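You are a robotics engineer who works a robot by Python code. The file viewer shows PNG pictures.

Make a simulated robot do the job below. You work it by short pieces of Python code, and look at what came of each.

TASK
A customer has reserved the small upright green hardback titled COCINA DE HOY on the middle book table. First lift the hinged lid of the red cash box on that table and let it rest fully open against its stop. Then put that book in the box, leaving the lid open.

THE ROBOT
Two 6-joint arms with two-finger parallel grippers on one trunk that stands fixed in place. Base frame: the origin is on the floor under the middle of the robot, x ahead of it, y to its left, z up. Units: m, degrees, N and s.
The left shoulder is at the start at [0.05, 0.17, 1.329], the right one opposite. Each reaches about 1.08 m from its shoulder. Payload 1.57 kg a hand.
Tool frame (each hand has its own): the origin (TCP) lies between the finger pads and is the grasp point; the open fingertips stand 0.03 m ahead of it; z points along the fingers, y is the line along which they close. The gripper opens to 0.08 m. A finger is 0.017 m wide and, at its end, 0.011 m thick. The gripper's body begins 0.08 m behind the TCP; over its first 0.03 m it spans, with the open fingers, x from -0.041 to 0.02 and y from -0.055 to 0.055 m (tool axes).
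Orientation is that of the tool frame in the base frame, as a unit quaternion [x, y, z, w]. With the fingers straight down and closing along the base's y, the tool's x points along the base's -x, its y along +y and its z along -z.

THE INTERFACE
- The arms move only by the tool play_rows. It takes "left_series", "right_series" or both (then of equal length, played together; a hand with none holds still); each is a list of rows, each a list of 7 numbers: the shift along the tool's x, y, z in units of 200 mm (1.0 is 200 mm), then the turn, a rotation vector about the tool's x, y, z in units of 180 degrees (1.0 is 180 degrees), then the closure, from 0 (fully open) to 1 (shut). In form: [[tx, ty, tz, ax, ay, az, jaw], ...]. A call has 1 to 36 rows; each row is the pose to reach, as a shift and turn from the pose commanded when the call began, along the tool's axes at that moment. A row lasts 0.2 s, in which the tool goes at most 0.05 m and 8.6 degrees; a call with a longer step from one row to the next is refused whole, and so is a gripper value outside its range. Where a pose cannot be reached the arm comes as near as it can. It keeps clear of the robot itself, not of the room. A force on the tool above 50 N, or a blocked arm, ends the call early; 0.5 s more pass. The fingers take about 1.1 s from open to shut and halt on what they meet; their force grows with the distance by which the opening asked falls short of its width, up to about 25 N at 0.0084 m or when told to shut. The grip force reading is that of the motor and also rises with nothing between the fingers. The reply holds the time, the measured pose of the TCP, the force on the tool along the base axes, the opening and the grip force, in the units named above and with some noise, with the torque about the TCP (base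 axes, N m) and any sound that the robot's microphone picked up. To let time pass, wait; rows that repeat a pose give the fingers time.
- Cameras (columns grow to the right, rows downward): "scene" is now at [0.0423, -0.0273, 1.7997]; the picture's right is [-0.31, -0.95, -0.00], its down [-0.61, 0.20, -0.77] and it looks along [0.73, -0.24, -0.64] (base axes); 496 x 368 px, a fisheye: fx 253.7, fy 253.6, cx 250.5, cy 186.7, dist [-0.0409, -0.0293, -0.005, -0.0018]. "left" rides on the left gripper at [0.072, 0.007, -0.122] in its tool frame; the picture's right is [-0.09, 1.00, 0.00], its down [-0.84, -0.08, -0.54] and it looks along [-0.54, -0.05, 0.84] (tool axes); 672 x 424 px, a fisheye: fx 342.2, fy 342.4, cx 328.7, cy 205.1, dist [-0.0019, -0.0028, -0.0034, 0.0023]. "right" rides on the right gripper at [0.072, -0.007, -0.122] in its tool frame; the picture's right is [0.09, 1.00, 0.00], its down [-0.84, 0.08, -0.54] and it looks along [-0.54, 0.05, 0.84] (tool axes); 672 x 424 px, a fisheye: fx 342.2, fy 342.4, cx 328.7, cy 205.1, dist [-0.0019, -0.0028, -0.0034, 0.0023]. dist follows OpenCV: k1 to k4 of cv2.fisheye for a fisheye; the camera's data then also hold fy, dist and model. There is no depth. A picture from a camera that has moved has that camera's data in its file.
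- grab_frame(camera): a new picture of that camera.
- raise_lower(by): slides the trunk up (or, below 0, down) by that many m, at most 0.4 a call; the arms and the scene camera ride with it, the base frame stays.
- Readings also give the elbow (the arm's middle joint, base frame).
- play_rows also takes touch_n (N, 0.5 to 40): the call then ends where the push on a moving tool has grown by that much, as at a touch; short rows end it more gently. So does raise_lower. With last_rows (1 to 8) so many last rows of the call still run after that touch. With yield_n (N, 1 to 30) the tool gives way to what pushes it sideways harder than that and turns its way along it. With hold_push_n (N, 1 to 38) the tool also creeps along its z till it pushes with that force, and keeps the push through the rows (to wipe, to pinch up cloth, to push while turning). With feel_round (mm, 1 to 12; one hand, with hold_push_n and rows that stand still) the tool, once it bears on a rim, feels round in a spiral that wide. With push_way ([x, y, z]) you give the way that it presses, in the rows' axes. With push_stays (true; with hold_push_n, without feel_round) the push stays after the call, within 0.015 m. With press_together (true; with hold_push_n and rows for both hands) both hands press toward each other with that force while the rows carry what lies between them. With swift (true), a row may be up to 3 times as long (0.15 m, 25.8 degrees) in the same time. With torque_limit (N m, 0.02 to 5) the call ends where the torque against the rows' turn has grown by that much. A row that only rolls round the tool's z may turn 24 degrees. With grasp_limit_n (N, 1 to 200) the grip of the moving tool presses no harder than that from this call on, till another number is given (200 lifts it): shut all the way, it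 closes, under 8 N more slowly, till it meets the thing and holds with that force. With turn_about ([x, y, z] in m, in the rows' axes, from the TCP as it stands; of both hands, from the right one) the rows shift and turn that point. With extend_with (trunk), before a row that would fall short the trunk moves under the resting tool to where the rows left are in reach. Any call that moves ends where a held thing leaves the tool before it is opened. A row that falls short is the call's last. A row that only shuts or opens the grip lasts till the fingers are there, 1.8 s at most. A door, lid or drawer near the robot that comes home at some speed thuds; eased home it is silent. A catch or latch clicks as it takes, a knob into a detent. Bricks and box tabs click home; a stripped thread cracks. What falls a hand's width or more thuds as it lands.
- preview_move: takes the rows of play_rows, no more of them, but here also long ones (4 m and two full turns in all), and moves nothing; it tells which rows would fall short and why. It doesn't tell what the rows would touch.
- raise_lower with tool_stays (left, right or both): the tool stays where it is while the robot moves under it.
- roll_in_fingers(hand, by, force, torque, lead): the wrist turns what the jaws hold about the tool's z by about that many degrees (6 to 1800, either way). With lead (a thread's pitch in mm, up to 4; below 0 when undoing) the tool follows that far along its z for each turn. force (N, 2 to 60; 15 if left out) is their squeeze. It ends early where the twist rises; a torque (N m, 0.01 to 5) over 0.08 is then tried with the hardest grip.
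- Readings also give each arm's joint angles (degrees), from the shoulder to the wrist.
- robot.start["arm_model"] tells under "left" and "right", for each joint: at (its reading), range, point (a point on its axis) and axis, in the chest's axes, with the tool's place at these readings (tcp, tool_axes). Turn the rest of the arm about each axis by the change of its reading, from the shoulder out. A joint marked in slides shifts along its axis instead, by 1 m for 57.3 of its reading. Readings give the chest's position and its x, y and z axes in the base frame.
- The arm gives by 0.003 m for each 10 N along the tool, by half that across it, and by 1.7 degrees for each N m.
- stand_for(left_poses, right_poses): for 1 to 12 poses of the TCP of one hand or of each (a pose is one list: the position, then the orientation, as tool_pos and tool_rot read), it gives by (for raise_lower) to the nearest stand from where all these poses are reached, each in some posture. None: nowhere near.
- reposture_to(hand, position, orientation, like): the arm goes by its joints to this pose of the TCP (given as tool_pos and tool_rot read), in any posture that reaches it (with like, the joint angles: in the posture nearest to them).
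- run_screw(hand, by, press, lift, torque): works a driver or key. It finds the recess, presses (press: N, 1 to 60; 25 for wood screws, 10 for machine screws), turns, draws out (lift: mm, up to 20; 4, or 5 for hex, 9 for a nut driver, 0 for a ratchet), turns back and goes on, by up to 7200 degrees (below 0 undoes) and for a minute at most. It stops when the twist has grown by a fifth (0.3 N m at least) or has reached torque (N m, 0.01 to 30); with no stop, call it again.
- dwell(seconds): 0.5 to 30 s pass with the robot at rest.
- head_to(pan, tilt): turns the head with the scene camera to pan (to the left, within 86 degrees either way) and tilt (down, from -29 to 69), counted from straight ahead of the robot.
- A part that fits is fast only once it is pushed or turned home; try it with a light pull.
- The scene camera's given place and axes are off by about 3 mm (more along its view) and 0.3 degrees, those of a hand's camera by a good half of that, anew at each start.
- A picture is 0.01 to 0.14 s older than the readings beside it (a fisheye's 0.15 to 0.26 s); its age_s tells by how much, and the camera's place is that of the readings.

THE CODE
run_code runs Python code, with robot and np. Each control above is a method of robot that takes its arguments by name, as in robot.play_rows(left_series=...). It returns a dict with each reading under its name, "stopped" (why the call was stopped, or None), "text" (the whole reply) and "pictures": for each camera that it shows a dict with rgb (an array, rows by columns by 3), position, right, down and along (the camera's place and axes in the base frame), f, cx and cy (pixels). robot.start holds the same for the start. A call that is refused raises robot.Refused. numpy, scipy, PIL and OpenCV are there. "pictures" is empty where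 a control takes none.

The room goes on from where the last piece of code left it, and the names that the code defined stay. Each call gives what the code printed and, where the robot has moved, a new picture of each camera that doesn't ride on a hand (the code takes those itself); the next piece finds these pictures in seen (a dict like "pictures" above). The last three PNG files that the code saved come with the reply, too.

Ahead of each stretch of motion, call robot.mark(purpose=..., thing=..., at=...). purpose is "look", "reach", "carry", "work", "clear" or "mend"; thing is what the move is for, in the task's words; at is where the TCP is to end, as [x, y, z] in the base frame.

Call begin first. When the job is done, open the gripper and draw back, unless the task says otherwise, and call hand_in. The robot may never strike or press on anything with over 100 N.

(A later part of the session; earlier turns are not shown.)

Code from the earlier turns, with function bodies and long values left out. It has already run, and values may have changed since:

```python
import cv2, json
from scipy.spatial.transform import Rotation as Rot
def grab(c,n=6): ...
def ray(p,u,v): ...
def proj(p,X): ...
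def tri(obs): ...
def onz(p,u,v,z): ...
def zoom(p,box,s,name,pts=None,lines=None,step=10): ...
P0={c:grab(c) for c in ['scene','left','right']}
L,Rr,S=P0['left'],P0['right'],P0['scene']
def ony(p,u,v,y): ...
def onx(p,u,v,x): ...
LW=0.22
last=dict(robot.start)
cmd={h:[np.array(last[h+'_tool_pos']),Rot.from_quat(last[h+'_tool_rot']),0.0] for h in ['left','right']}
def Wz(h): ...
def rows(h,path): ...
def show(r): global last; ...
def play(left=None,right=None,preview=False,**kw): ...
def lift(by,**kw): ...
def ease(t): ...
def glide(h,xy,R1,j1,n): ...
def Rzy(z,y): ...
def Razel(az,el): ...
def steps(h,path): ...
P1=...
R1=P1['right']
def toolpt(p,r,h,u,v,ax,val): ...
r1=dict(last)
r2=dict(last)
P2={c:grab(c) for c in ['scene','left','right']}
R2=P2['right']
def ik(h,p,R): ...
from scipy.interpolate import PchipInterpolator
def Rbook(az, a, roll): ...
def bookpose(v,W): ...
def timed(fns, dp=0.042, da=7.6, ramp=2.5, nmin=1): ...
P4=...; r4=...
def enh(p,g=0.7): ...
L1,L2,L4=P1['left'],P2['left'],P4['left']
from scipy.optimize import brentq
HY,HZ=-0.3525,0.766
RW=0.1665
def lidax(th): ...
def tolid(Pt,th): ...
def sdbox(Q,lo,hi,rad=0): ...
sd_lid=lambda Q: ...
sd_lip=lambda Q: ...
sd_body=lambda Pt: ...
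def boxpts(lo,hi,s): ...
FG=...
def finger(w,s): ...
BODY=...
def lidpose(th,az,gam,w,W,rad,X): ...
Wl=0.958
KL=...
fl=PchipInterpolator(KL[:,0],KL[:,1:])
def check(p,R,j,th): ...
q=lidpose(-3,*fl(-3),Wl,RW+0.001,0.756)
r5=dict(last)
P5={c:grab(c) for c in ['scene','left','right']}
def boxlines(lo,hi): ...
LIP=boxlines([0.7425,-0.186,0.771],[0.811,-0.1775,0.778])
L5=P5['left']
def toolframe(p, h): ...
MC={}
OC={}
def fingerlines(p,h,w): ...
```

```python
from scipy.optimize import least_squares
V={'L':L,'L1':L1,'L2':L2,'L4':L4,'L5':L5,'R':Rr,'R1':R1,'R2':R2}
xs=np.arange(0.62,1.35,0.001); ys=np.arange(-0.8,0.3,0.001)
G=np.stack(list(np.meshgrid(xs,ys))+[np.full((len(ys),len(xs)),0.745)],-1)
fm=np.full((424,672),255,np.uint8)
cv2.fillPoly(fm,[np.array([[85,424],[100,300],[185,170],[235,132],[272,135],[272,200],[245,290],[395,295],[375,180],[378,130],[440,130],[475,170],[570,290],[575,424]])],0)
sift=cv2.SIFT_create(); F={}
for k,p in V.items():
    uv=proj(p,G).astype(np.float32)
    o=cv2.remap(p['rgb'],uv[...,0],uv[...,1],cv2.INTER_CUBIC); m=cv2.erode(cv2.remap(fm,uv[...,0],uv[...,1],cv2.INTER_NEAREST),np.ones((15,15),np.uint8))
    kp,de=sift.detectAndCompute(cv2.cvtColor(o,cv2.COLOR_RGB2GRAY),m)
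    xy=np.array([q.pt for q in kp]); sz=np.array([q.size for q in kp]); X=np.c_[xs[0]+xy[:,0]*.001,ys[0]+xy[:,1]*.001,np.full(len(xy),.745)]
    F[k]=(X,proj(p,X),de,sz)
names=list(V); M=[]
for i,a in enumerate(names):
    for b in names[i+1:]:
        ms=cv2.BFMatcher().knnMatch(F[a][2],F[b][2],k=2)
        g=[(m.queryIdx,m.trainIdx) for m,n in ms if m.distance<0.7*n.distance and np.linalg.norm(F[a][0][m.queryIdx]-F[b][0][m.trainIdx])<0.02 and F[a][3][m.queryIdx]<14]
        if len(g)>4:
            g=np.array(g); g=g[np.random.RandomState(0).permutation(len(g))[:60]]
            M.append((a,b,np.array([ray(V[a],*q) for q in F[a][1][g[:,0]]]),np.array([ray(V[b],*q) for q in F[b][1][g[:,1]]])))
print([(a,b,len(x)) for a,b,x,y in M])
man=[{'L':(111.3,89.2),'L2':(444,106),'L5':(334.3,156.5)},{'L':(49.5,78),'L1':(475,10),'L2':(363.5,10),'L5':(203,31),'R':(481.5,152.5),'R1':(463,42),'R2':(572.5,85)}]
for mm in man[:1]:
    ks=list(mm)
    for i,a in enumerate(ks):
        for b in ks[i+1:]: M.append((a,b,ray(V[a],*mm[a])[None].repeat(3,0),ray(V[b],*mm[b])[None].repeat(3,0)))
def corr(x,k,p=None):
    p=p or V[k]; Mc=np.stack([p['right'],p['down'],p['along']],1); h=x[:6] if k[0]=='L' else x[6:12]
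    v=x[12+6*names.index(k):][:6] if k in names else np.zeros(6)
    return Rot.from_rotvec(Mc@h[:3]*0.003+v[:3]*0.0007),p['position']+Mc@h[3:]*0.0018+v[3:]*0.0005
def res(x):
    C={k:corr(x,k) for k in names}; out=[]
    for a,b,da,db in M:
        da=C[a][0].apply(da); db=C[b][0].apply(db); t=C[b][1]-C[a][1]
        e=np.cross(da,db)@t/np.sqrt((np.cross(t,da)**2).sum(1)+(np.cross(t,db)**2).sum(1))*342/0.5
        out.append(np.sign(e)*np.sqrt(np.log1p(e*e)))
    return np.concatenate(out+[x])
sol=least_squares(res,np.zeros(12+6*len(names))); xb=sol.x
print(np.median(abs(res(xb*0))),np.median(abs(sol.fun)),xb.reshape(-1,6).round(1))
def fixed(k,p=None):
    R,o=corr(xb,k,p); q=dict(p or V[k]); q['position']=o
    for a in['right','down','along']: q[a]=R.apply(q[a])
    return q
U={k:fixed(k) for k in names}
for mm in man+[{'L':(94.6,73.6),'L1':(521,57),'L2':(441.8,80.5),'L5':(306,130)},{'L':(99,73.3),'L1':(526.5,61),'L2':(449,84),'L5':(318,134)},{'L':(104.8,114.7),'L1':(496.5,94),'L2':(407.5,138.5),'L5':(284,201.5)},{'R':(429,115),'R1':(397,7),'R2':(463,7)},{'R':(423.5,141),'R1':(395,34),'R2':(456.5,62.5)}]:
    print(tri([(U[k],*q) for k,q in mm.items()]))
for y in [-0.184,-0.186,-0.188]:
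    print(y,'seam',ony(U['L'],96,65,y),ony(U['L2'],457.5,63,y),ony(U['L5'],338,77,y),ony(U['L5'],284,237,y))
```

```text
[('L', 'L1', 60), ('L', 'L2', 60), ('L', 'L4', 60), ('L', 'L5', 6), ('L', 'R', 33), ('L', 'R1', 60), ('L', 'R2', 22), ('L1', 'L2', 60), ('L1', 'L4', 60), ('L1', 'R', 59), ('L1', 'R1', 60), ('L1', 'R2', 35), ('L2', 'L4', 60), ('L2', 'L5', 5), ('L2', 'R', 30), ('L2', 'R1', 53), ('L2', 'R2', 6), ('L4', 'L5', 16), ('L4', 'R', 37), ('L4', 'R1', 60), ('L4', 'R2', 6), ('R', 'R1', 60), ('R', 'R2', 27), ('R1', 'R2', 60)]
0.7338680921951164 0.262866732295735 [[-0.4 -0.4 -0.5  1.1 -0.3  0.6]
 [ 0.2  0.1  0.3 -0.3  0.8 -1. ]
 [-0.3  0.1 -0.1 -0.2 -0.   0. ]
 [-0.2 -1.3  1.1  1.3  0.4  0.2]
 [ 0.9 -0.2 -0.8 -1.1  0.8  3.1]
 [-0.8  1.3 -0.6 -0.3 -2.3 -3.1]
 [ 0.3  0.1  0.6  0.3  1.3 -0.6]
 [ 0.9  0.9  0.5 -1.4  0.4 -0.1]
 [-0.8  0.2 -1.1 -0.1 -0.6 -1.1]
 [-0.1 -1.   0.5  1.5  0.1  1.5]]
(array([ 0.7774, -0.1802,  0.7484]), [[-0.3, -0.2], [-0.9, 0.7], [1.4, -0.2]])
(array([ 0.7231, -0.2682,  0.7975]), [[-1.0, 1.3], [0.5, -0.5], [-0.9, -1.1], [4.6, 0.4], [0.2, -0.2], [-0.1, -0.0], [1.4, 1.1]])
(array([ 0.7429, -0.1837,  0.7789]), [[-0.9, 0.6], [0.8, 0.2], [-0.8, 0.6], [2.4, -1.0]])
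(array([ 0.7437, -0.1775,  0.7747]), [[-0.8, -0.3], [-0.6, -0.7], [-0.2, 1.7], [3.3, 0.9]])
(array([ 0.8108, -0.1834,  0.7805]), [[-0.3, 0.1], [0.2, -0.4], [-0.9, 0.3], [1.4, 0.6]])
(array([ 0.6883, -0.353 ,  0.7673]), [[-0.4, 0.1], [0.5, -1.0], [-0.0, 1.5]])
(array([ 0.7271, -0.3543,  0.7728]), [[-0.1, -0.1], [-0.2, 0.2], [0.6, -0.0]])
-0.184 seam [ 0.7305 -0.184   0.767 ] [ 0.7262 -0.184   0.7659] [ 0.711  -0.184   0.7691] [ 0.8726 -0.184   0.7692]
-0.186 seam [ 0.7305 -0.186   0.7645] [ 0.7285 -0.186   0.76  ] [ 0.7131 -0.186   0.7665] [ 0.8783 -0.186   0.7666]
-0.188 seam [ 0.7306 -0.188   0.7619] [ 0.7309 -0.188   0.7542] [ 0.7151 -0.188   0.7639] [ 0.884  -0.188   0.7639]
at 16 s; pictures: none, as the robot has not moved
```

```python
HY,HZ=-0.353,0.768; RW=0.169
Wl=Wz('left')
q=lidpose(-3,*fl(-3),Wl,RW+0.0025,0.756)
pl=glide('left',q[0][:2],q[1],q[2],7)
for p,R,j in pl: print((p+R.apply([0.0085,(1-j)*.04,0.03])).round(4),(p+R.apply([0.0085,-(1-j)*.04,0.03])).round(4))
t=play(left=pl,preview=True); print(t)
if 'every row' in t:
    robot.mark(purpose='reach',thing='hinged lid of the red cash box',at=q[0].round(3).tolist())
    play(left=pl)
    L6=grab('left',10)
    o,R=toolframe(L6,'left'); print('corner',o+R.apply([0.0085,last['left_grip_width']/2,0.03]))
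    zoom(L6,(0,0,672,424),2,'a.png',step=50)
    zoom(enh(L6),(330,90,450,210),9,'b.png')
```

```text
[ 0.7226 -0.1416  0.7583] [ 0.7497 -0.1884  0.8161]
[ 0.7276 -0.1477  0.7584] [ 0.7543 -0.1934  0.8146]
[ 0.7345 -0.156   0.7585] [ 0.7607 -0.2002  0.8124]
[ 0.742  -0.165   0.7587] [ 0.7675 -0.2076  0.8102]
[ 0.749  -0.1733  0.7588] [ 0.7738 -0.2143  0.8081]
[ 0.754  -0.1794  0.759 ] [ 0.7784 -0.2193  0.8066]
[ 0.756  -0.1817  0.759 ] [ 0.7802 -0.2212  0.8061]
every row is in reach
stopped: None
t: 18.4
left_tool_pos: [0.762, -0.181, 0.8034]
left_tool_rot: [-0.259, 0.885, -0.368, 0.123]
left_ft_force: [1.2, 1.7, -0.6]
left_ft_torque: [0.04, -0.05, 0.0]
left_grip_width: 0.0662
left_grip_force: 0.9
left_joint angles: [-19.5, 0.0, 7.0, 7.9, 30.9, -54.5, 41.9]
left_elbow: [0.5775, -0.0145, 0.9589]
right_tool_pos: [0.557, -0.6315, 0.9557]
right_tool_rot: [0.594, 0.386, 0.386, 0.591]
right_ft_force: [0.4, 0.6, -5.2]
right_ft_torque: [0.11, 0.33, 0.02]
right_grip_width: 0.031
right_grip_force: 25.1
right_joint angles: [50.5, 0.0, 2.5, 2.1, 89.6, -26.5, 0.5]
right_elbow: [0.2921, -0.4646, 0.9567]
left joints allow a turn about the tool's z of: [210.0, -130.0]
trunk travel left (down, up): [-0.465, 0.505]
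chest position: [0.0017, -0.0018, 0.9574]
chest axes: [[1.0, 0.0, -0.0006], [0.0, 1.0, 0.0011], [0.0006, -0.0011, 1.0]]
head pan, tilt: [-18.1, 39.7]
corner [ 0.75514877 -0.18147611  0.75888021]
at 18 s; pictures: scene, a.png, b.png
```

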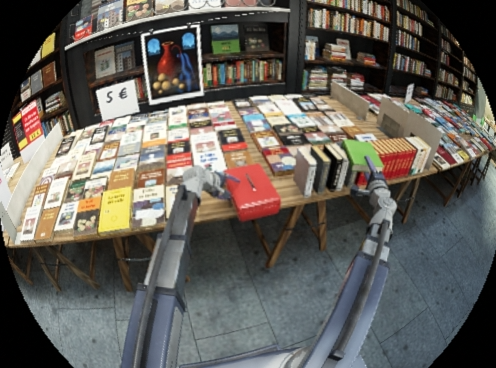

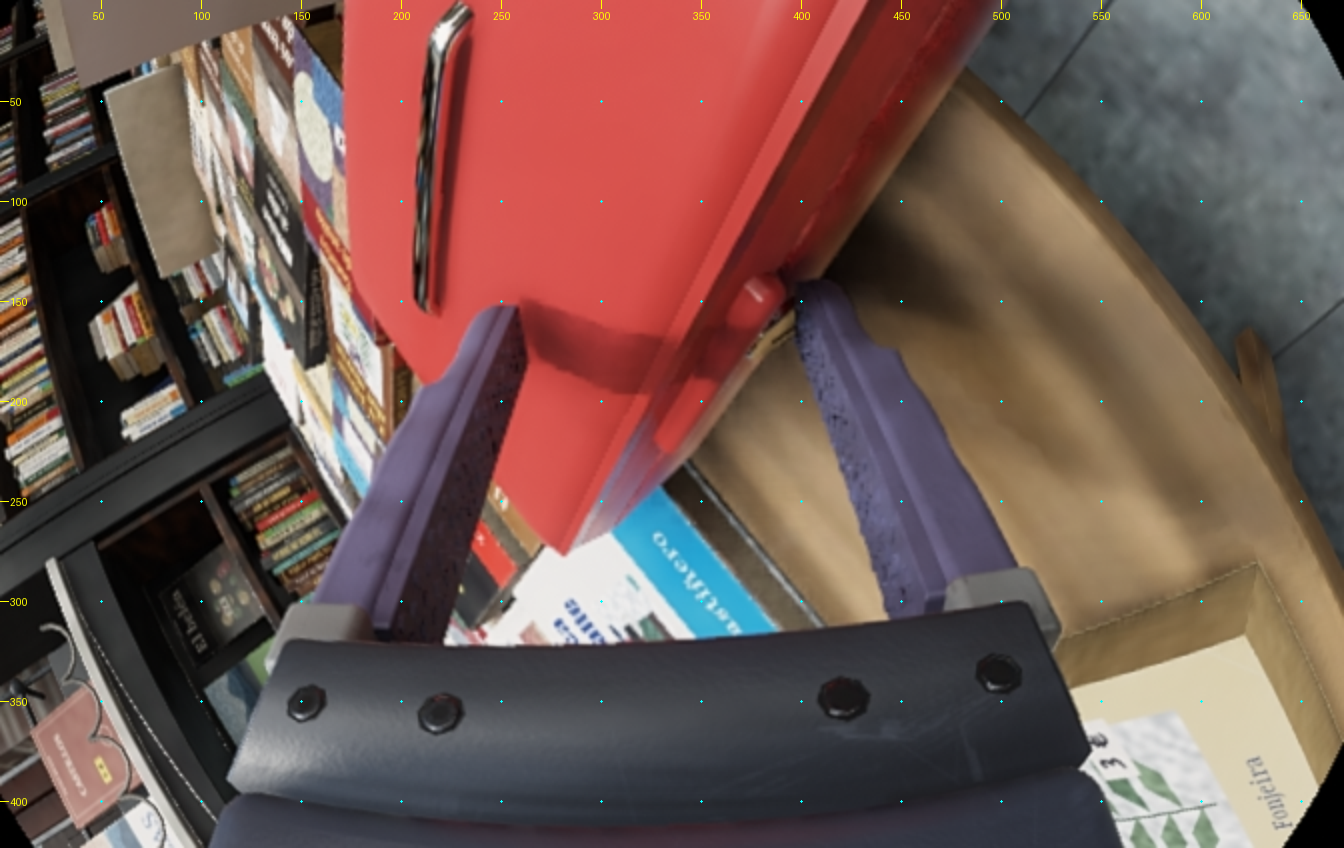

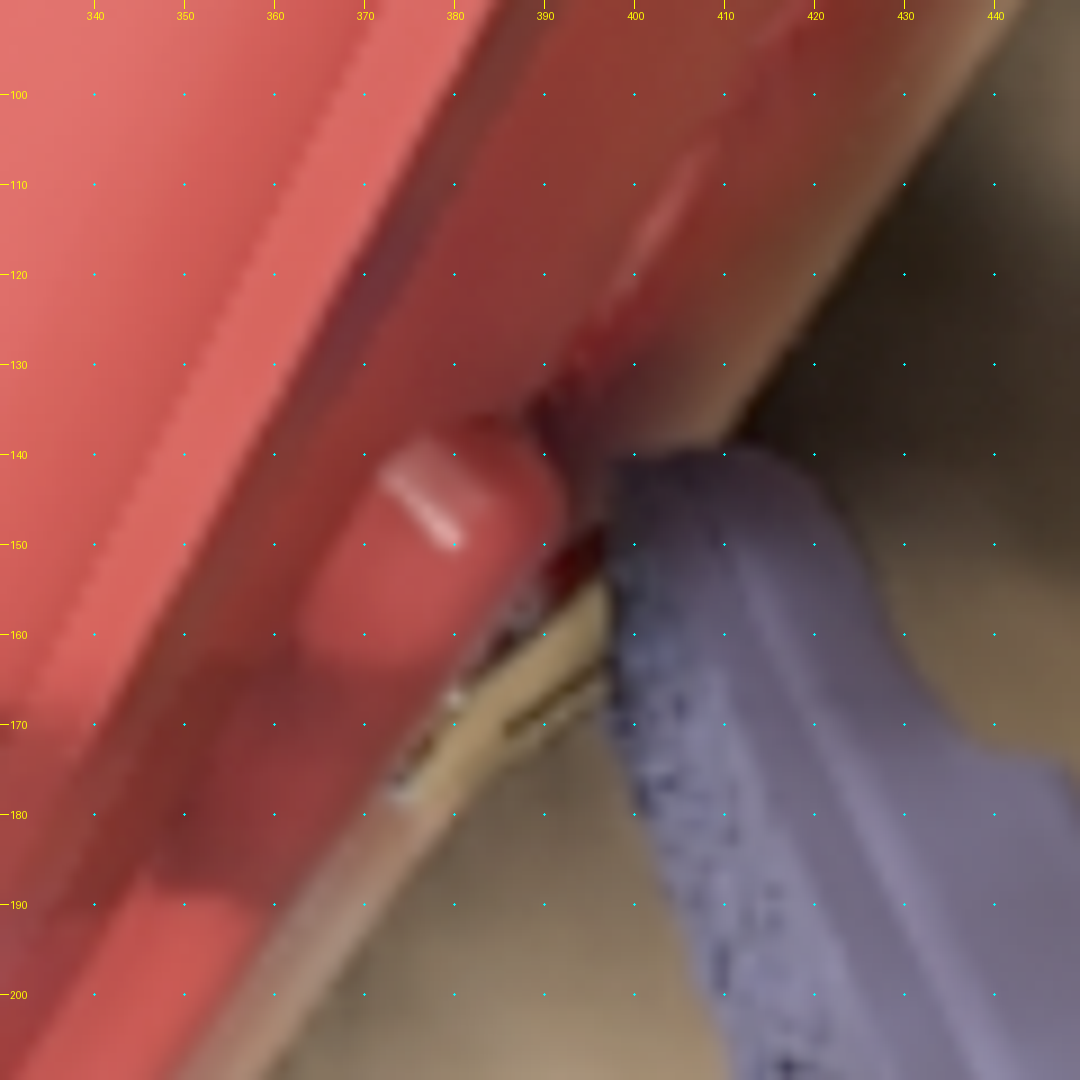

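```python
r=robot.dwell(seconds=0.6); print({k:r[k] for k in r if 'left' in k})
last=r
U6=fixed('L6',L6)
LIP=boxlines([0.743,-0.184,0.772],[0.811,-0.177,0.779])
circ=[[0.7774+0.011*np.cos(a),-0.1802,0.7484+0.011*np.sin(a)] for a in np.linspace(0,2*np.pi,13)]
zoom(enh(U6),(300,80,460,240),7,'b.png',lines=LIP+[([.67,-.184,.768],[.89,-.184,.768]),([.67,-.184,.723],[.89,-.184,.723])]+list(zip(circ,circ[1:]))+fingerlines(L6,'left',0.0662))
print(cmd['left'][0],cmd['left'][1].as_quat(),toolframe(L6,'left')[0],toolframe(L6,'left')[1].as_quat())
print(tri([(L5,306,130),(L6,376,137.5)]),tri([(L5,284,201.5),(L6,327,220)]),tri([(L5,334.3,156.5),(L6,389,165)]),tri([(L5,203,31),(L6,231,2)]))
```

```text
{'left_tool_pos': [0.7618, -0.181, 0.8034], 'left_tool_rot': [-0.258, 0.885, -0.367, 0.124], 'left_ft_force': [0.0, 2.4, -0.3], 'left_mean force': [0.33, 1.91, -0.35], 'left_ft_torque': [0.11, -0.06, 0.01], 'left_grip_width': 0.0662, 'left_grip_force': 0.5, 'left_joint angles': [-19.5, 0.0, 7.0, 7.9, 30.9, -54.5, 41.9], 'left_elbow': [0.5773, -0.0162, 0.9584], 'trunk travel left (down, up)': [-0.465, 0.505]}
[ 0.76292428 -0.17927726  0.80382688] [-0.25843818  0.88521362 -0.36631774  0.12416869] [ 0.76218212 -0.1789531   0.80373582] [-0.25890424  0.88480268 -0.36734303  0.12309306]
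(array([ 0.7368, -0.1806,  0.7879]), [[-0.1, 0.3], [0.1, -0.4]]) (array([ 0.797 , -0.1789,  0.7913]), [[-0.7, 0.9], [0.8, -1.1]]) (array([ 0.7725, -0.1789,  0.7562]), [[-0.4, 0.8], [0.5, -1.0]]) (array([ 0.7173, -0.2604,  0.807 ]), [[0.3, 1.5], [-0.3, -1.9]])
at 19 s; pictures: scene, b.png
```

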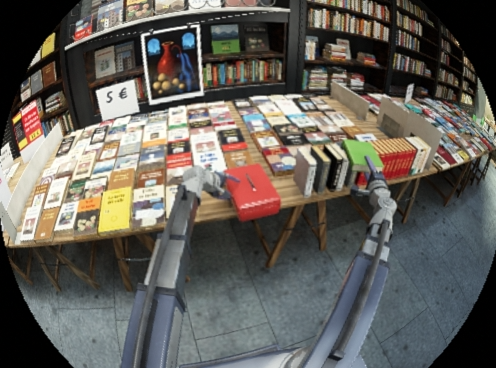

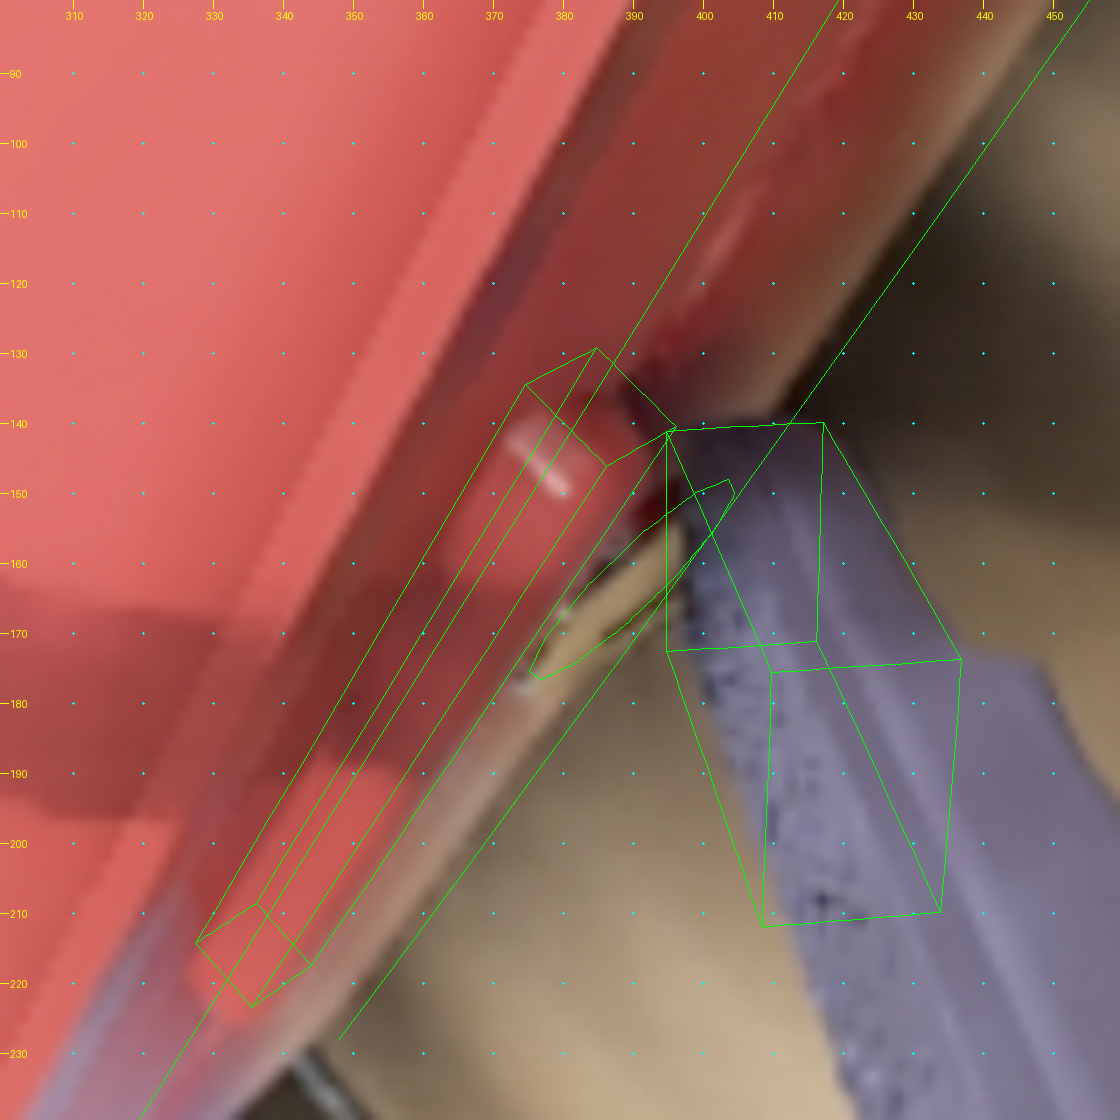

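```python
S6=grab('scene',10); S5=P5['scene']
def shift(a,b,box):
    x0,y0,x1,y1=box
    f=lambda p:(p['rgb'][y0:y1,x0:x1,0].astype(np.float32)*0.5-p['rgb'][y0:y1,x0:x1,1])
    return cv2.findTransformECC(f(a),f(b),np.eye(2,3,dtype=np.float32),cv2.MOTION_TRANSLATION,(3,100,1e-6),None,3)[1][:,2].round(2)
print('box',shift(S5,S6,(250,172,284,216)),'refs',shift(S5,S6,(293,150,335,198)),shift(S5,S6,(215,115,290,155)),shift(S5,S6,(70,150,135,225)))
print(proj(S6,[0.75,-0.35,0.79])-proj(S6,[0.75,-0.349,0.79]))
Fs=[robot.grab_frame(camera='left') for i in range(2)]
print(Fs[0].keys())
zoom(S6,(170,140,320,240),8,'b.png')
```

```text
box [ 0.06 -0.08] refs [ 0.01 -0.01] [ 0.02 -0.06] [-0.01 -0.08]
[ 0.23328851 -0.05015885]
dict_keys(['stopped', 'text', 'taken', 'pictures'])
at 19 s; pictures: b.png
```

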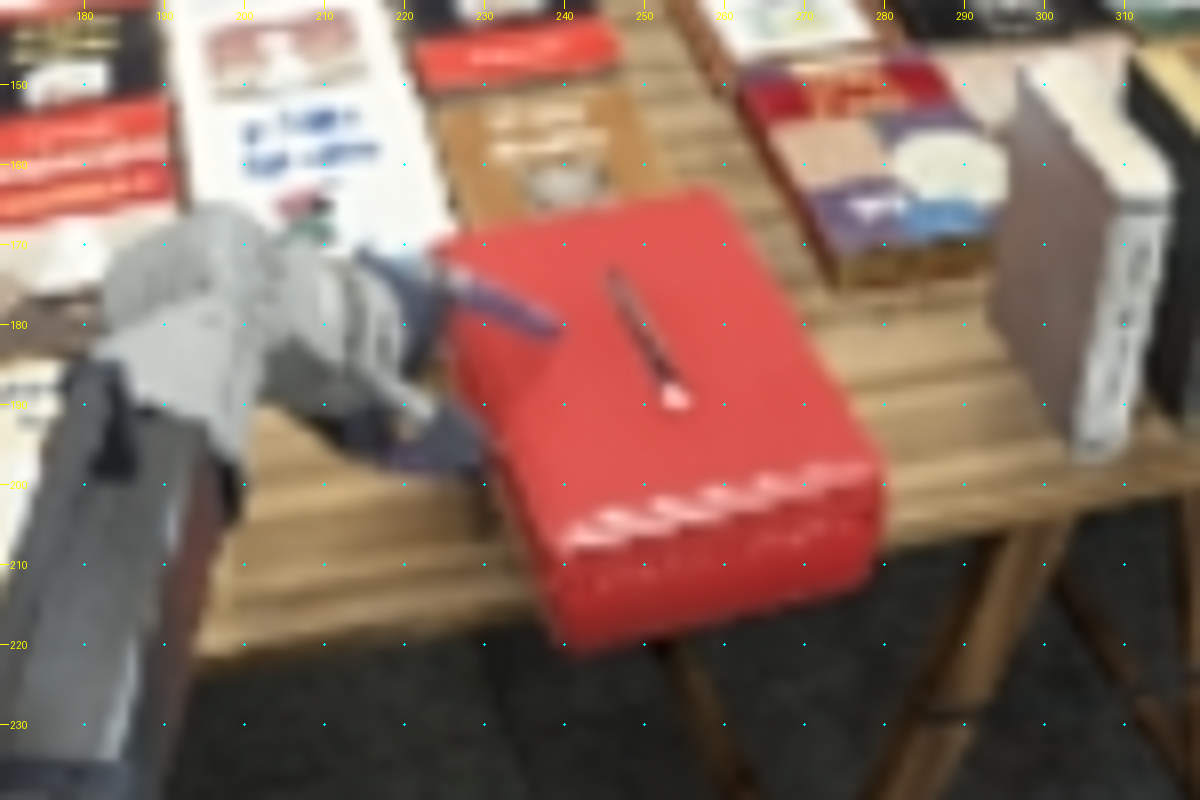

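```python
HY,HZ=-0.3515,0.768; RAD=0.1703
def arc(t0,t1,**kw):
    fn=lambda t:lidpose(t0+(t1-t0)*t,*fl(t0+(t1-t0)*t),Wl,RAD,0.756)
    return [fn(t) for t in timed([fn],**kw)]
pl=arc(-3,30,dp=0.011,da=5,ramp=2.5)
print(len(pl),steps('left',pl))
t=play(left=pl,preview=True); print(t)
def lidlines(th):
    r,n=lidax(th); T=lambda q:np.array([q[0],HY,HZ])+q[1]*r+q[2]*n
    return [(T(a),T(b)) for a,b in boxlines([0.658,0.003,0],[0.899,0.169,0.027])+boxlines([0.743,0.169,0.004],[0.811,0.176,0.011])]
if 'every row' in t:
    robot.mark(purpose='work',thing='hinged lid of the red cash box',at=[0.727,-0.40,0.93])
    play(left=pl)
    L7=grab('left',6); S7=grab('scene',6)
    zoom(enh(L7),(0,0,672,424),2,'a.png',step=50,lines=lidlines(30))
    zoom(enh(L7),(320,90,440,210),8,'b.png')
    zoom(S7,(170,120,340,240),7,'c.png')
```

```text
15 (np.float64(0.009707251144029578), np.float64(4.636193133200546))
every row is in reach
stopped: None
t: 22.6
left_tool_pos: [0.7296, -0.215, 0.8819]
left_tool_rot: [-0.081, 0.816, -0.211, 0.532]
left_ft_force: [-1.8, 1.7, -0.9]
left_ft_torque: [0.02, -0.03, 0.04]
left_grip_width: 0.0474
left_grip_force: 1.0
left_joint angles: [-34.2, 0.0, 4.7, 5.6, -40.5, -26.9, 71.1]
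left_elbow: [0.4472, -0.1009, 0.9574]
right_tool_pos: [0.5567, -0.6316, 0.9557]
right_tool_rot: [0.594, 0.386, 0.386, 0.591]
right_ft_force: [-0.4, 0.2, -4.8]
right_ft_torque: [0.11, 0.31, -0.01]
right_grip_width: 0.031
right_grip_force: 25.2
right_joint angles: [50.5, 0.0, 2.5, 2.1, 89.6, -26.5, 0.5]
right_elbow: [0.2921, -0.4646, 0.9567]
left joints allow a turn about the tool's z of: [0.0, 0.0]
trunk travel left (down, up): [-0.465, 0.505]
chest position: [0.0015, -0.0019, 0.9574]
chest axes: [[1.0, 0.0, -0.0004], [0.0, 1.0, 0.0012], [0.0004, -0.0012, 1.0]]
head pan, tilt: [-18.1, 39.7]
at 23 s; pictures: scene, a.png, b.png, c.png
```

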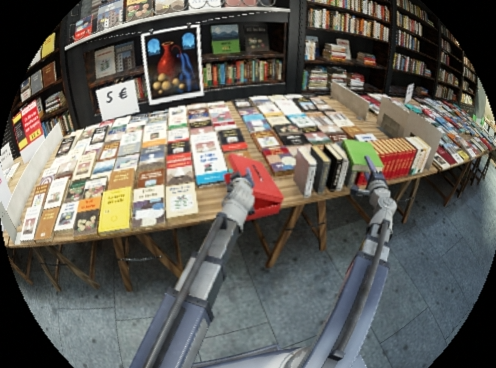

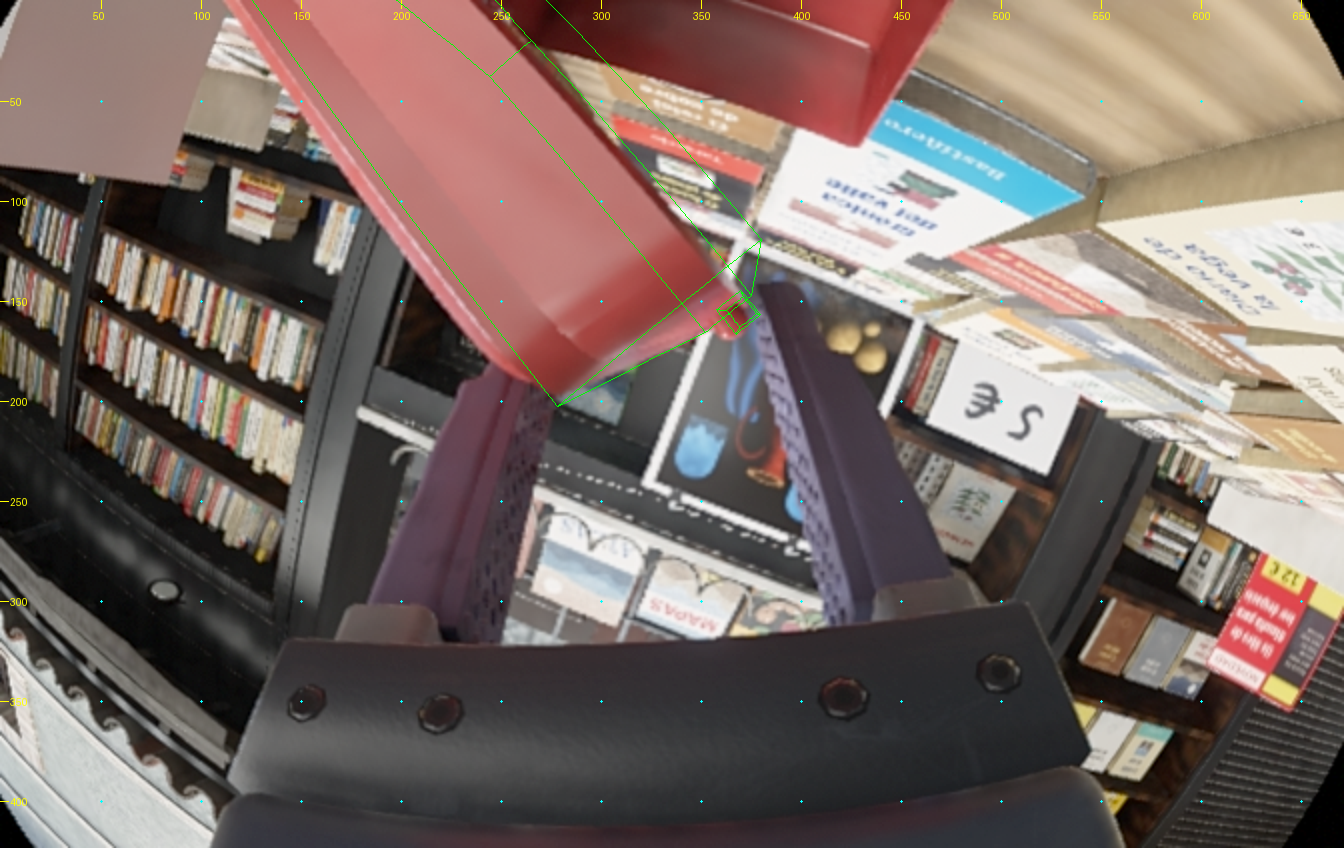

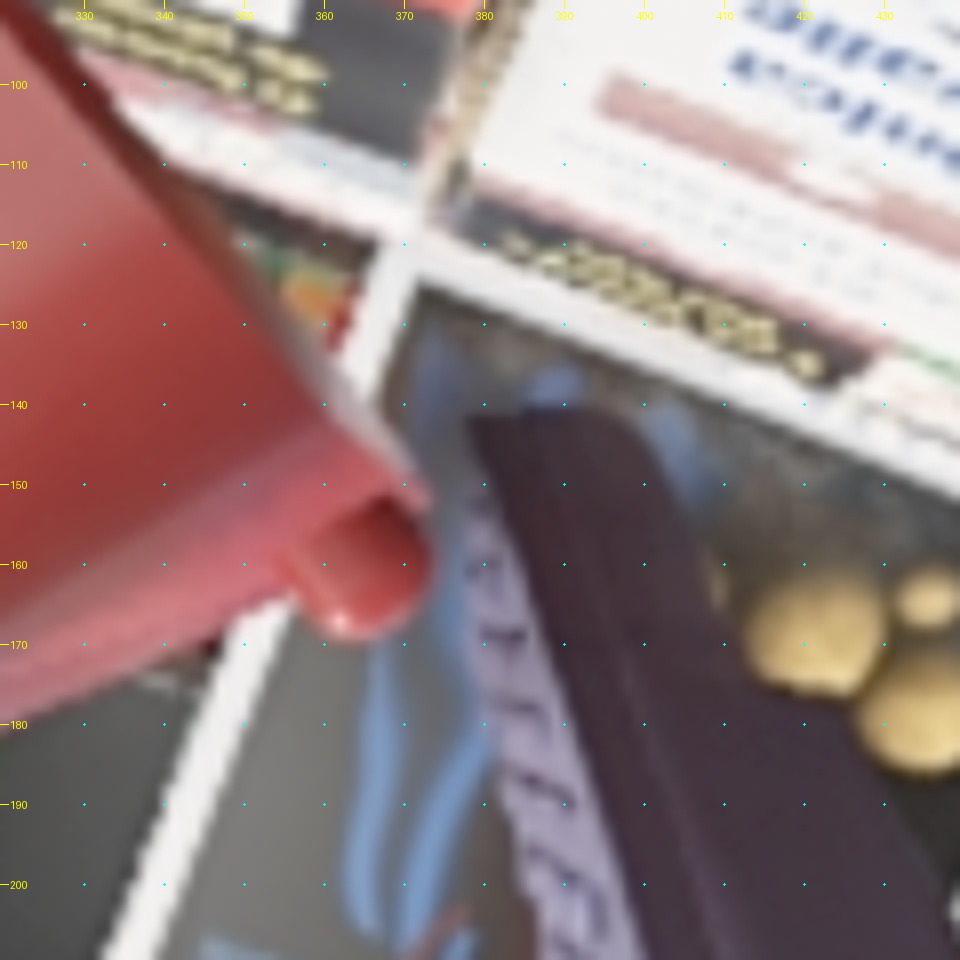

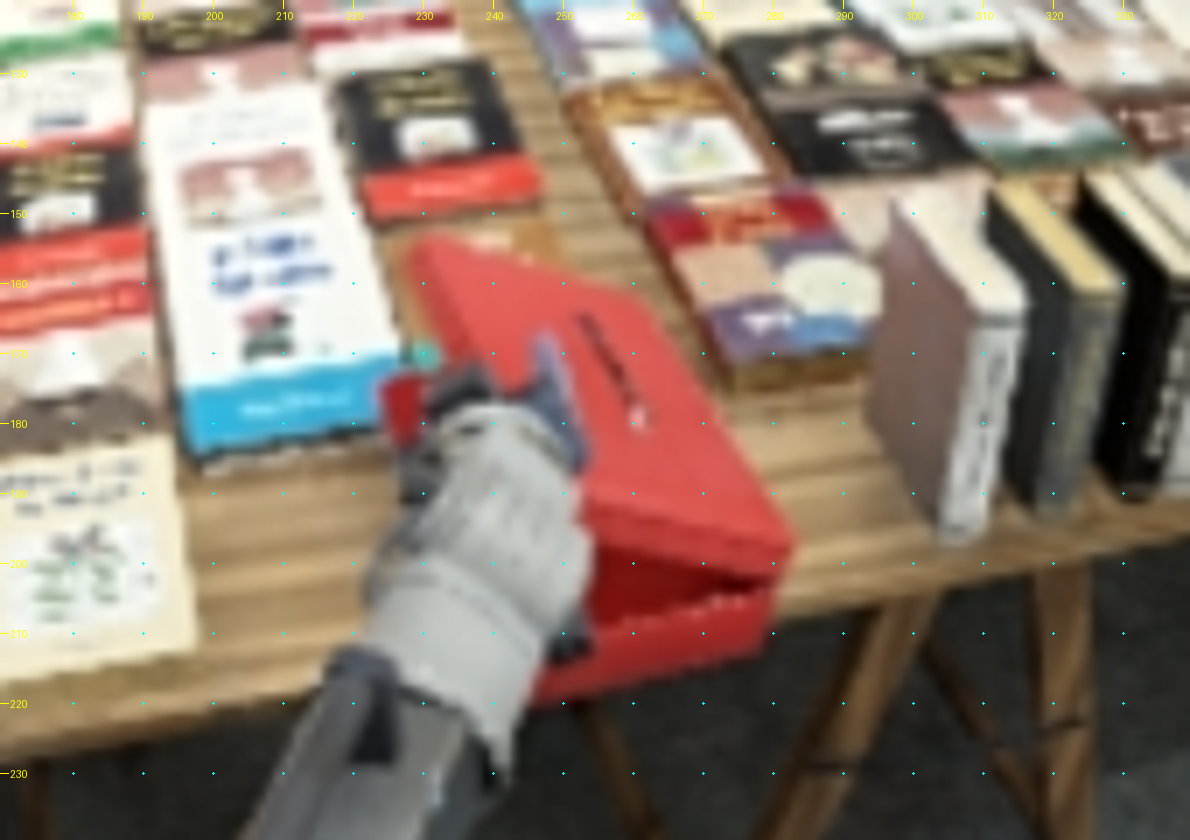

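```python
v30=fl(30)
KL=np.array([[25,-20,35,.05],[30,*v30],[45,-7,33,.044],[65,-1,31,.043],[85,2,30,.043],[120,4,30,.043]])
fl=PchipInterpolator(KL[:,0],KL[:,1:])
pl=arc(30,88,dp=0.013,da=5,ramp=3)
print(len(pl),steps('left',pl))
t=play(left=pl,preview=True); print(t)
if 'every row' in t:
    play(left=pl)
    L8=grab('left',6); S8=grab('scene',6)
    zoom(enh(L8),(0,0,672,424),2,'a.png',step=50,lines=lidlines(88))
    zoom(S8,(170,110,340,230),7,'c.png')
```

```text
17 (np.float64(0.012331538197390014), np.float64(4.73532289477144))
every row is in reach
stopped: None
t: 26.7
left_tool_pos: [0.7263, -0.3718, 0.94]
left_tool_rot: [0.166, 0.718, 0.176, 0.653]
left_ft_force: [0.7, -0.6, -0.5]
left_ft_torque: [0.0, 0.0, -0.04]
left_grip_width: 0.0445
left_grip_force: 0.2
left_joint angles: [-50.2, 0.0, 8.6, 9.4, -84.0, -52.5, 58.4]
left_elbow: [0.445, -0.3041, 0.9594]
right_tool_pos: [0.5568, -0.6316, 0.9555]
right_tool_rot: [0.594, 0.386, 0.386, 0.591]
right_ft_force: [0.2, 0.9, -5.0]
right_ft_torque: [0.1, 0.3, 0.0]
right_grip_width: 0.031
right_grip_force: 25.3
right_joint angles: [50.4, 0.0, 2.5, 2.1, 89.7, -26.5, 0.5]
right_elbow: [0.2935, -0.4656, 0.9575]
left joints allow a turn about the tool's z of: [230.0, -110.0]
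trunk travel left (down, up): [-0.465, 0.505]
chest position: [-0.0003, -0.0015, 0.9565]
chest axes: [[1.0, 0.0, -0.0004], [0.0, 1.0, 0.0017], [0.0004, -0.0017, 1.0]]
head pan, tilt: [-18.1, 39.7]
at 27 s; pictures: scene, a.png, c.png
```

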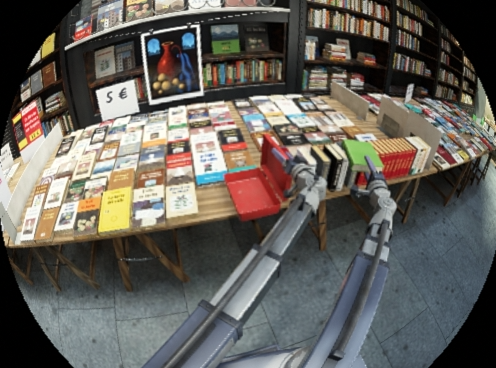

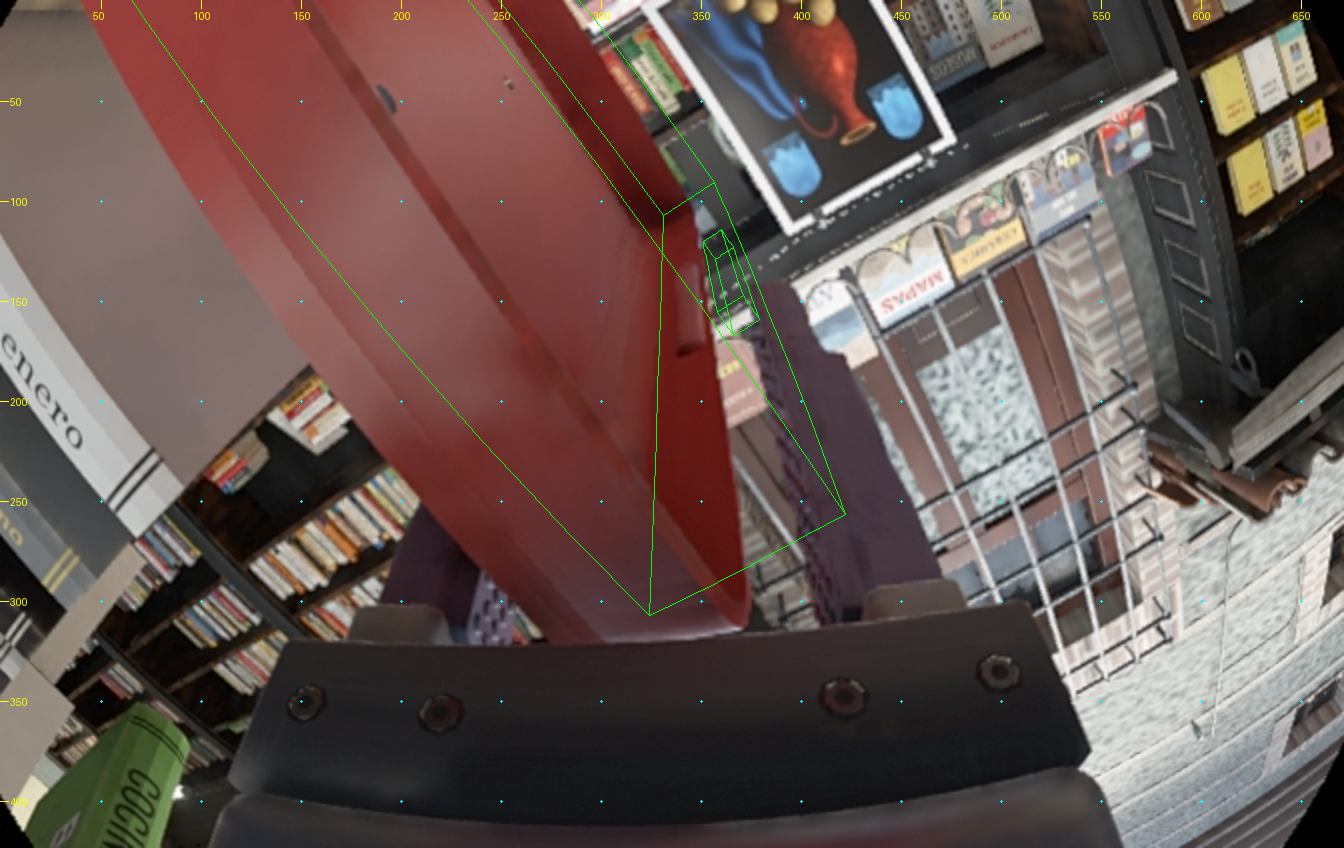

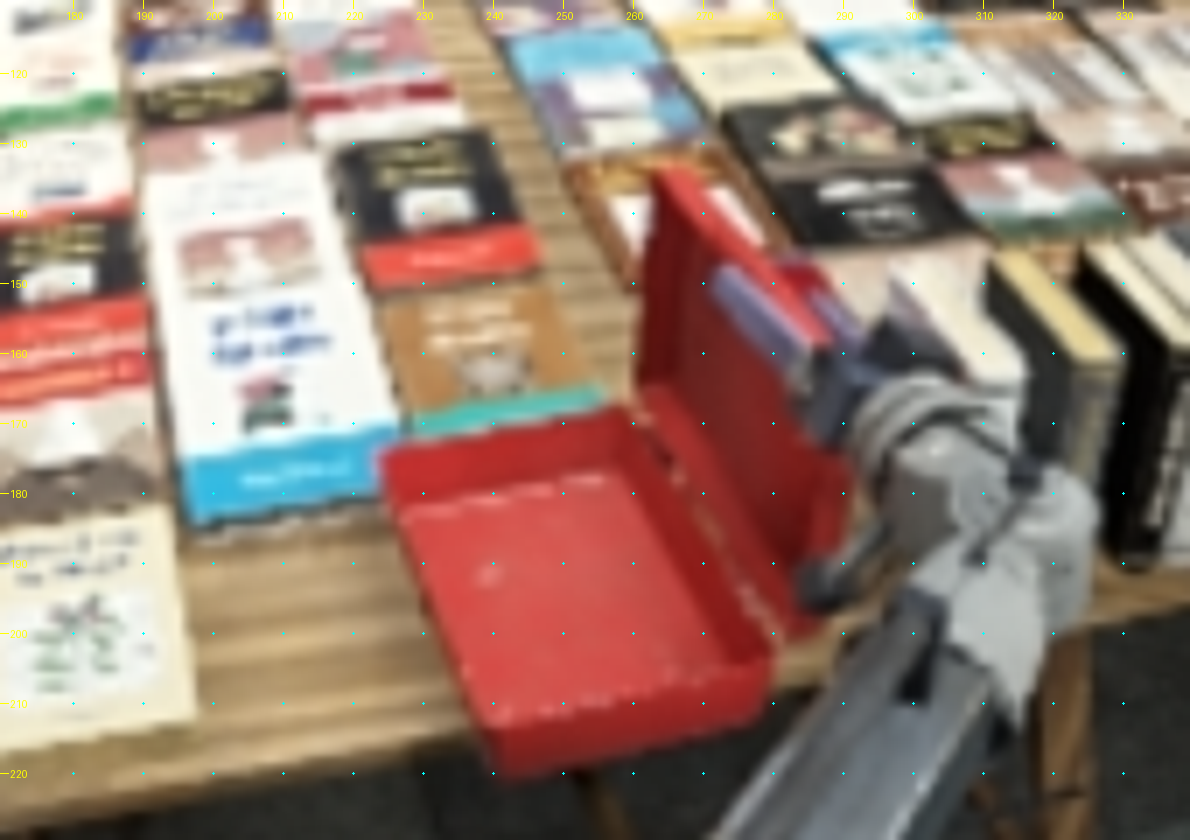

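```python
v88=fl(88)
def fn(t):
    return lidpose(88+4*t,v88[0],30-3*t,0.043+0.037*t,Wl,RAD,0.756)
pl=[fn(ease(i/10)) for i in range(1,11)]
t=play(left=pl,preview=True); print(t)
if 'every row' in t:
    play(left=pl)
    L9=grab('left',6); S9=grab('scene',6)
    zoom(enh(L9),(0,0,672,424),2,'a.png',step=50,lines=lidlines(105))
    zoom(S9,(170,110,340,230),7,'c.png')
```

```text
every row is in reach
stopped: None
t: 28.9
left_tool_pos: [0.7267, -0.3988, 0.9309]
left_tool_rot: [0.177, 0.727, 0.181, 0.638]
left_ft_force: [-0.6, 0.2, -0.5]
left_ft_torque: [-0.01, 0.0, 0.04]
left_grip_width: 0.0787
left_grip_force: 0.2
left_joint angles: [-51.5, 0.0, 9.2, 10.0, -81.4, -54.0, 55.6]
left_elbow: [0.4475, -0.3284, 0.958]
right_tool_pos: [0.5568, -0.6316, 0.9555]
right_tool_rot: [0.594, 0.386, 0.386, 0.591]
right_ft_force: [-0.4, -0.2, -5.0]
right_ft_torque: [0.15, 0.29, -0.01]
right_grip_width: 0.031
right_grip_force: 25.7
right_joint angles: [50.4, 0.0, 2.5, 2.1, 89.7, -26.5, 0.5]
right_elbow: [0.2935, -0.4656, 0.9575]
left joints allow a turn about the tool's z of: [0.0, 0.0]
trunk travel left (down, up): [-0.465, 0.505]
chest position: [-0.0003, -0.0015, 0.9565]
chest axes: [[1.0, 0.0, -0.0004], [0.0, 1.0, 0.0017], [0.0004, -0.0017, 1.0]]
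head pan, tilt: [-18.1, 39.7]
at 29 s; pictures: scene, a.png, c.png
```

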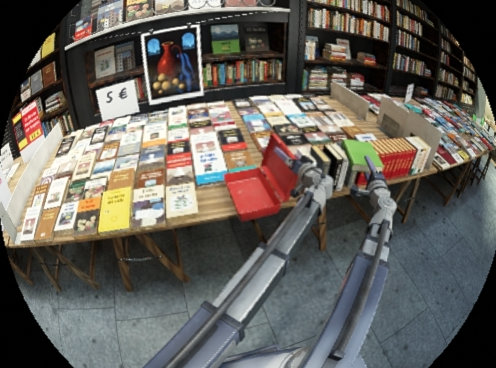

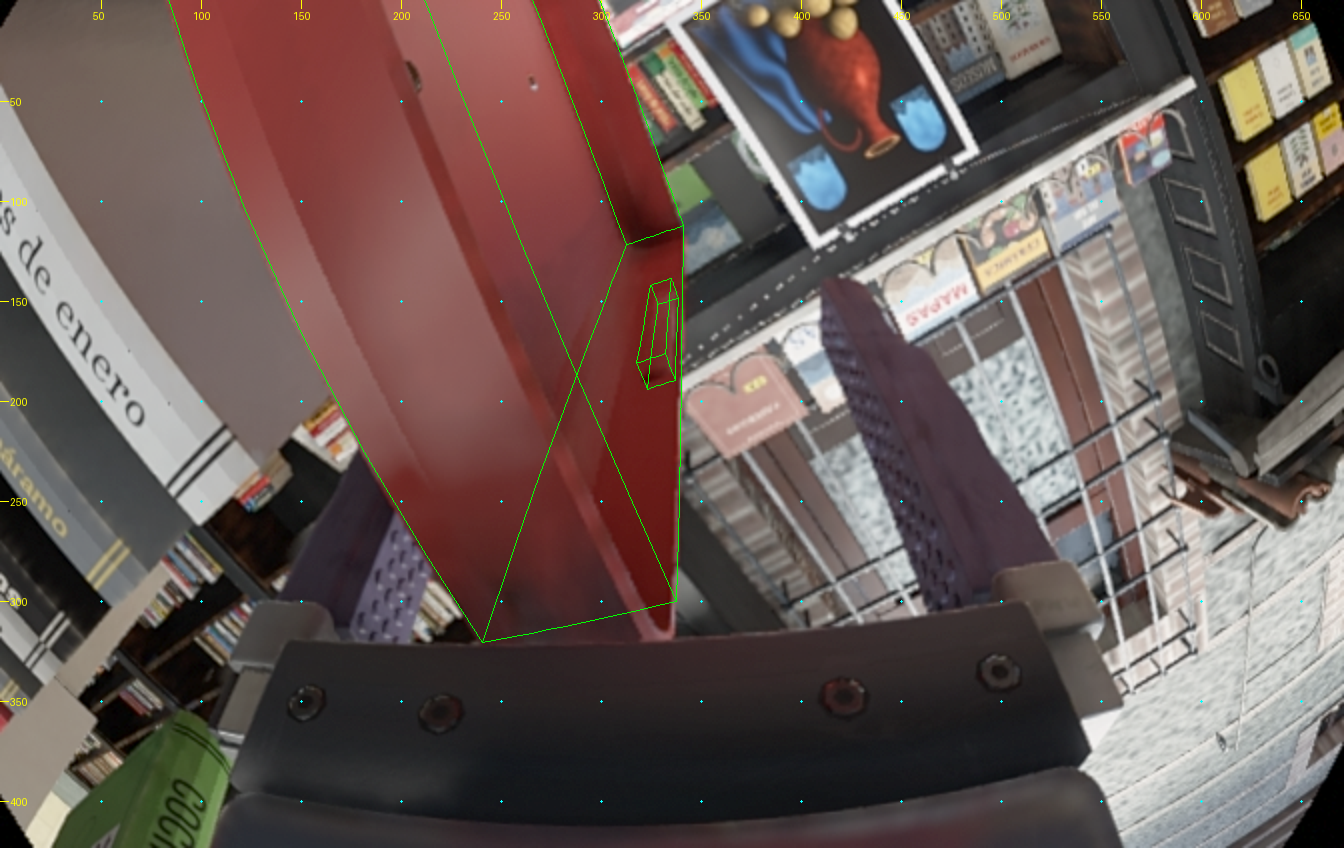

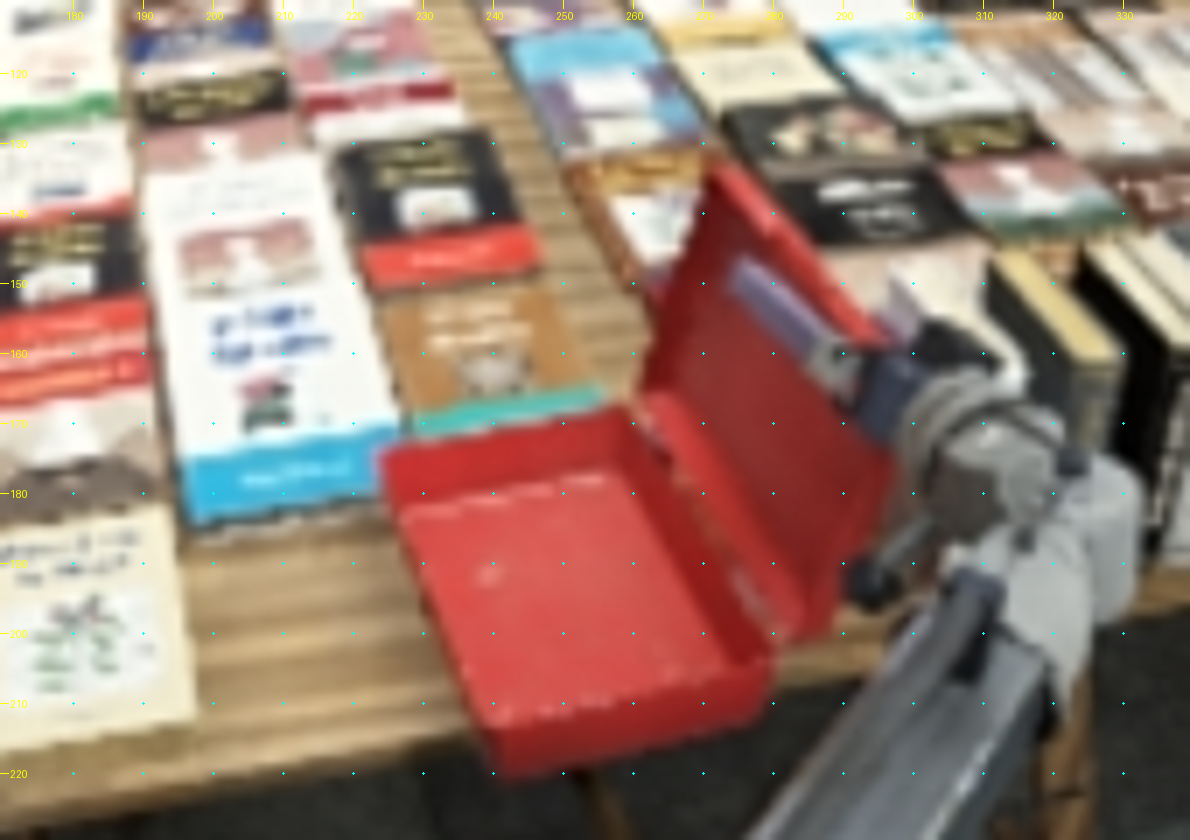

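```python
def lidangle(p,uv):
    def e(th):
        r,n=lidax(th); Lq=proj(p,np.array([[x,HY,HZ] for x in np.linspace(.67,.9,200)])+0.169*r)
        return np.interp(uv[1],Lq[::-1,1],Lq[::-1,0])-uv[0]
    return brentq(e,86,112)
for p,uvs,w in [(L8,[(357,190),(350,125),(367,255)],0.0445),(L9,[(341,140),(340,200),(338.5,260)],0.0787)]:
    o,R=toolframe(p,'left'); up=R.apply(finger(w,-1))+o
    a=[lidangle(p,uv) for uv in uvs]; Q=tolid(up,np.mean(a)); Q=Q[(Q[:,0]>0.658)&(Q[:,1]<0.169)]
    print(np.round(a,1),'outer finger nearest n',Q[Q[:,2].argmin()].round(4),'ymin',up[:,1].min(),'zmin',up[:,2].min())
print('rim',[onz(S9,*q,0.768) for q in [(223.7,174.3),(258.5,167.5),(279.5,203.5),(240.5,213.5)]])
print('box shift',shift(S8,S9,(220,168,262,224)))
```

```text
[92.7 92.1 92.5] outer finger nearest n [0.7532 0.1519 0.0288] ymin -0.4163476818073169 zmin 0.9133418054715071
[105. 105. 105.] outer finger nearest n [0.7525 0.1477 0.0401] ymin -0.45831359096555596 zmin 0.8949264071594812
rim [array([ 0.9153, -0.1913,  0.768 ]), array([ 0.9156, -0.3523,  0.768 ]), array([ 0.6688, -0.3495,  0.768 ]), array([ 0.6648, -0.1939,  0.768 ])]
box shift [-0.01 -0.03]
at 29 s; pictures: none, as the robot has not moved
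```

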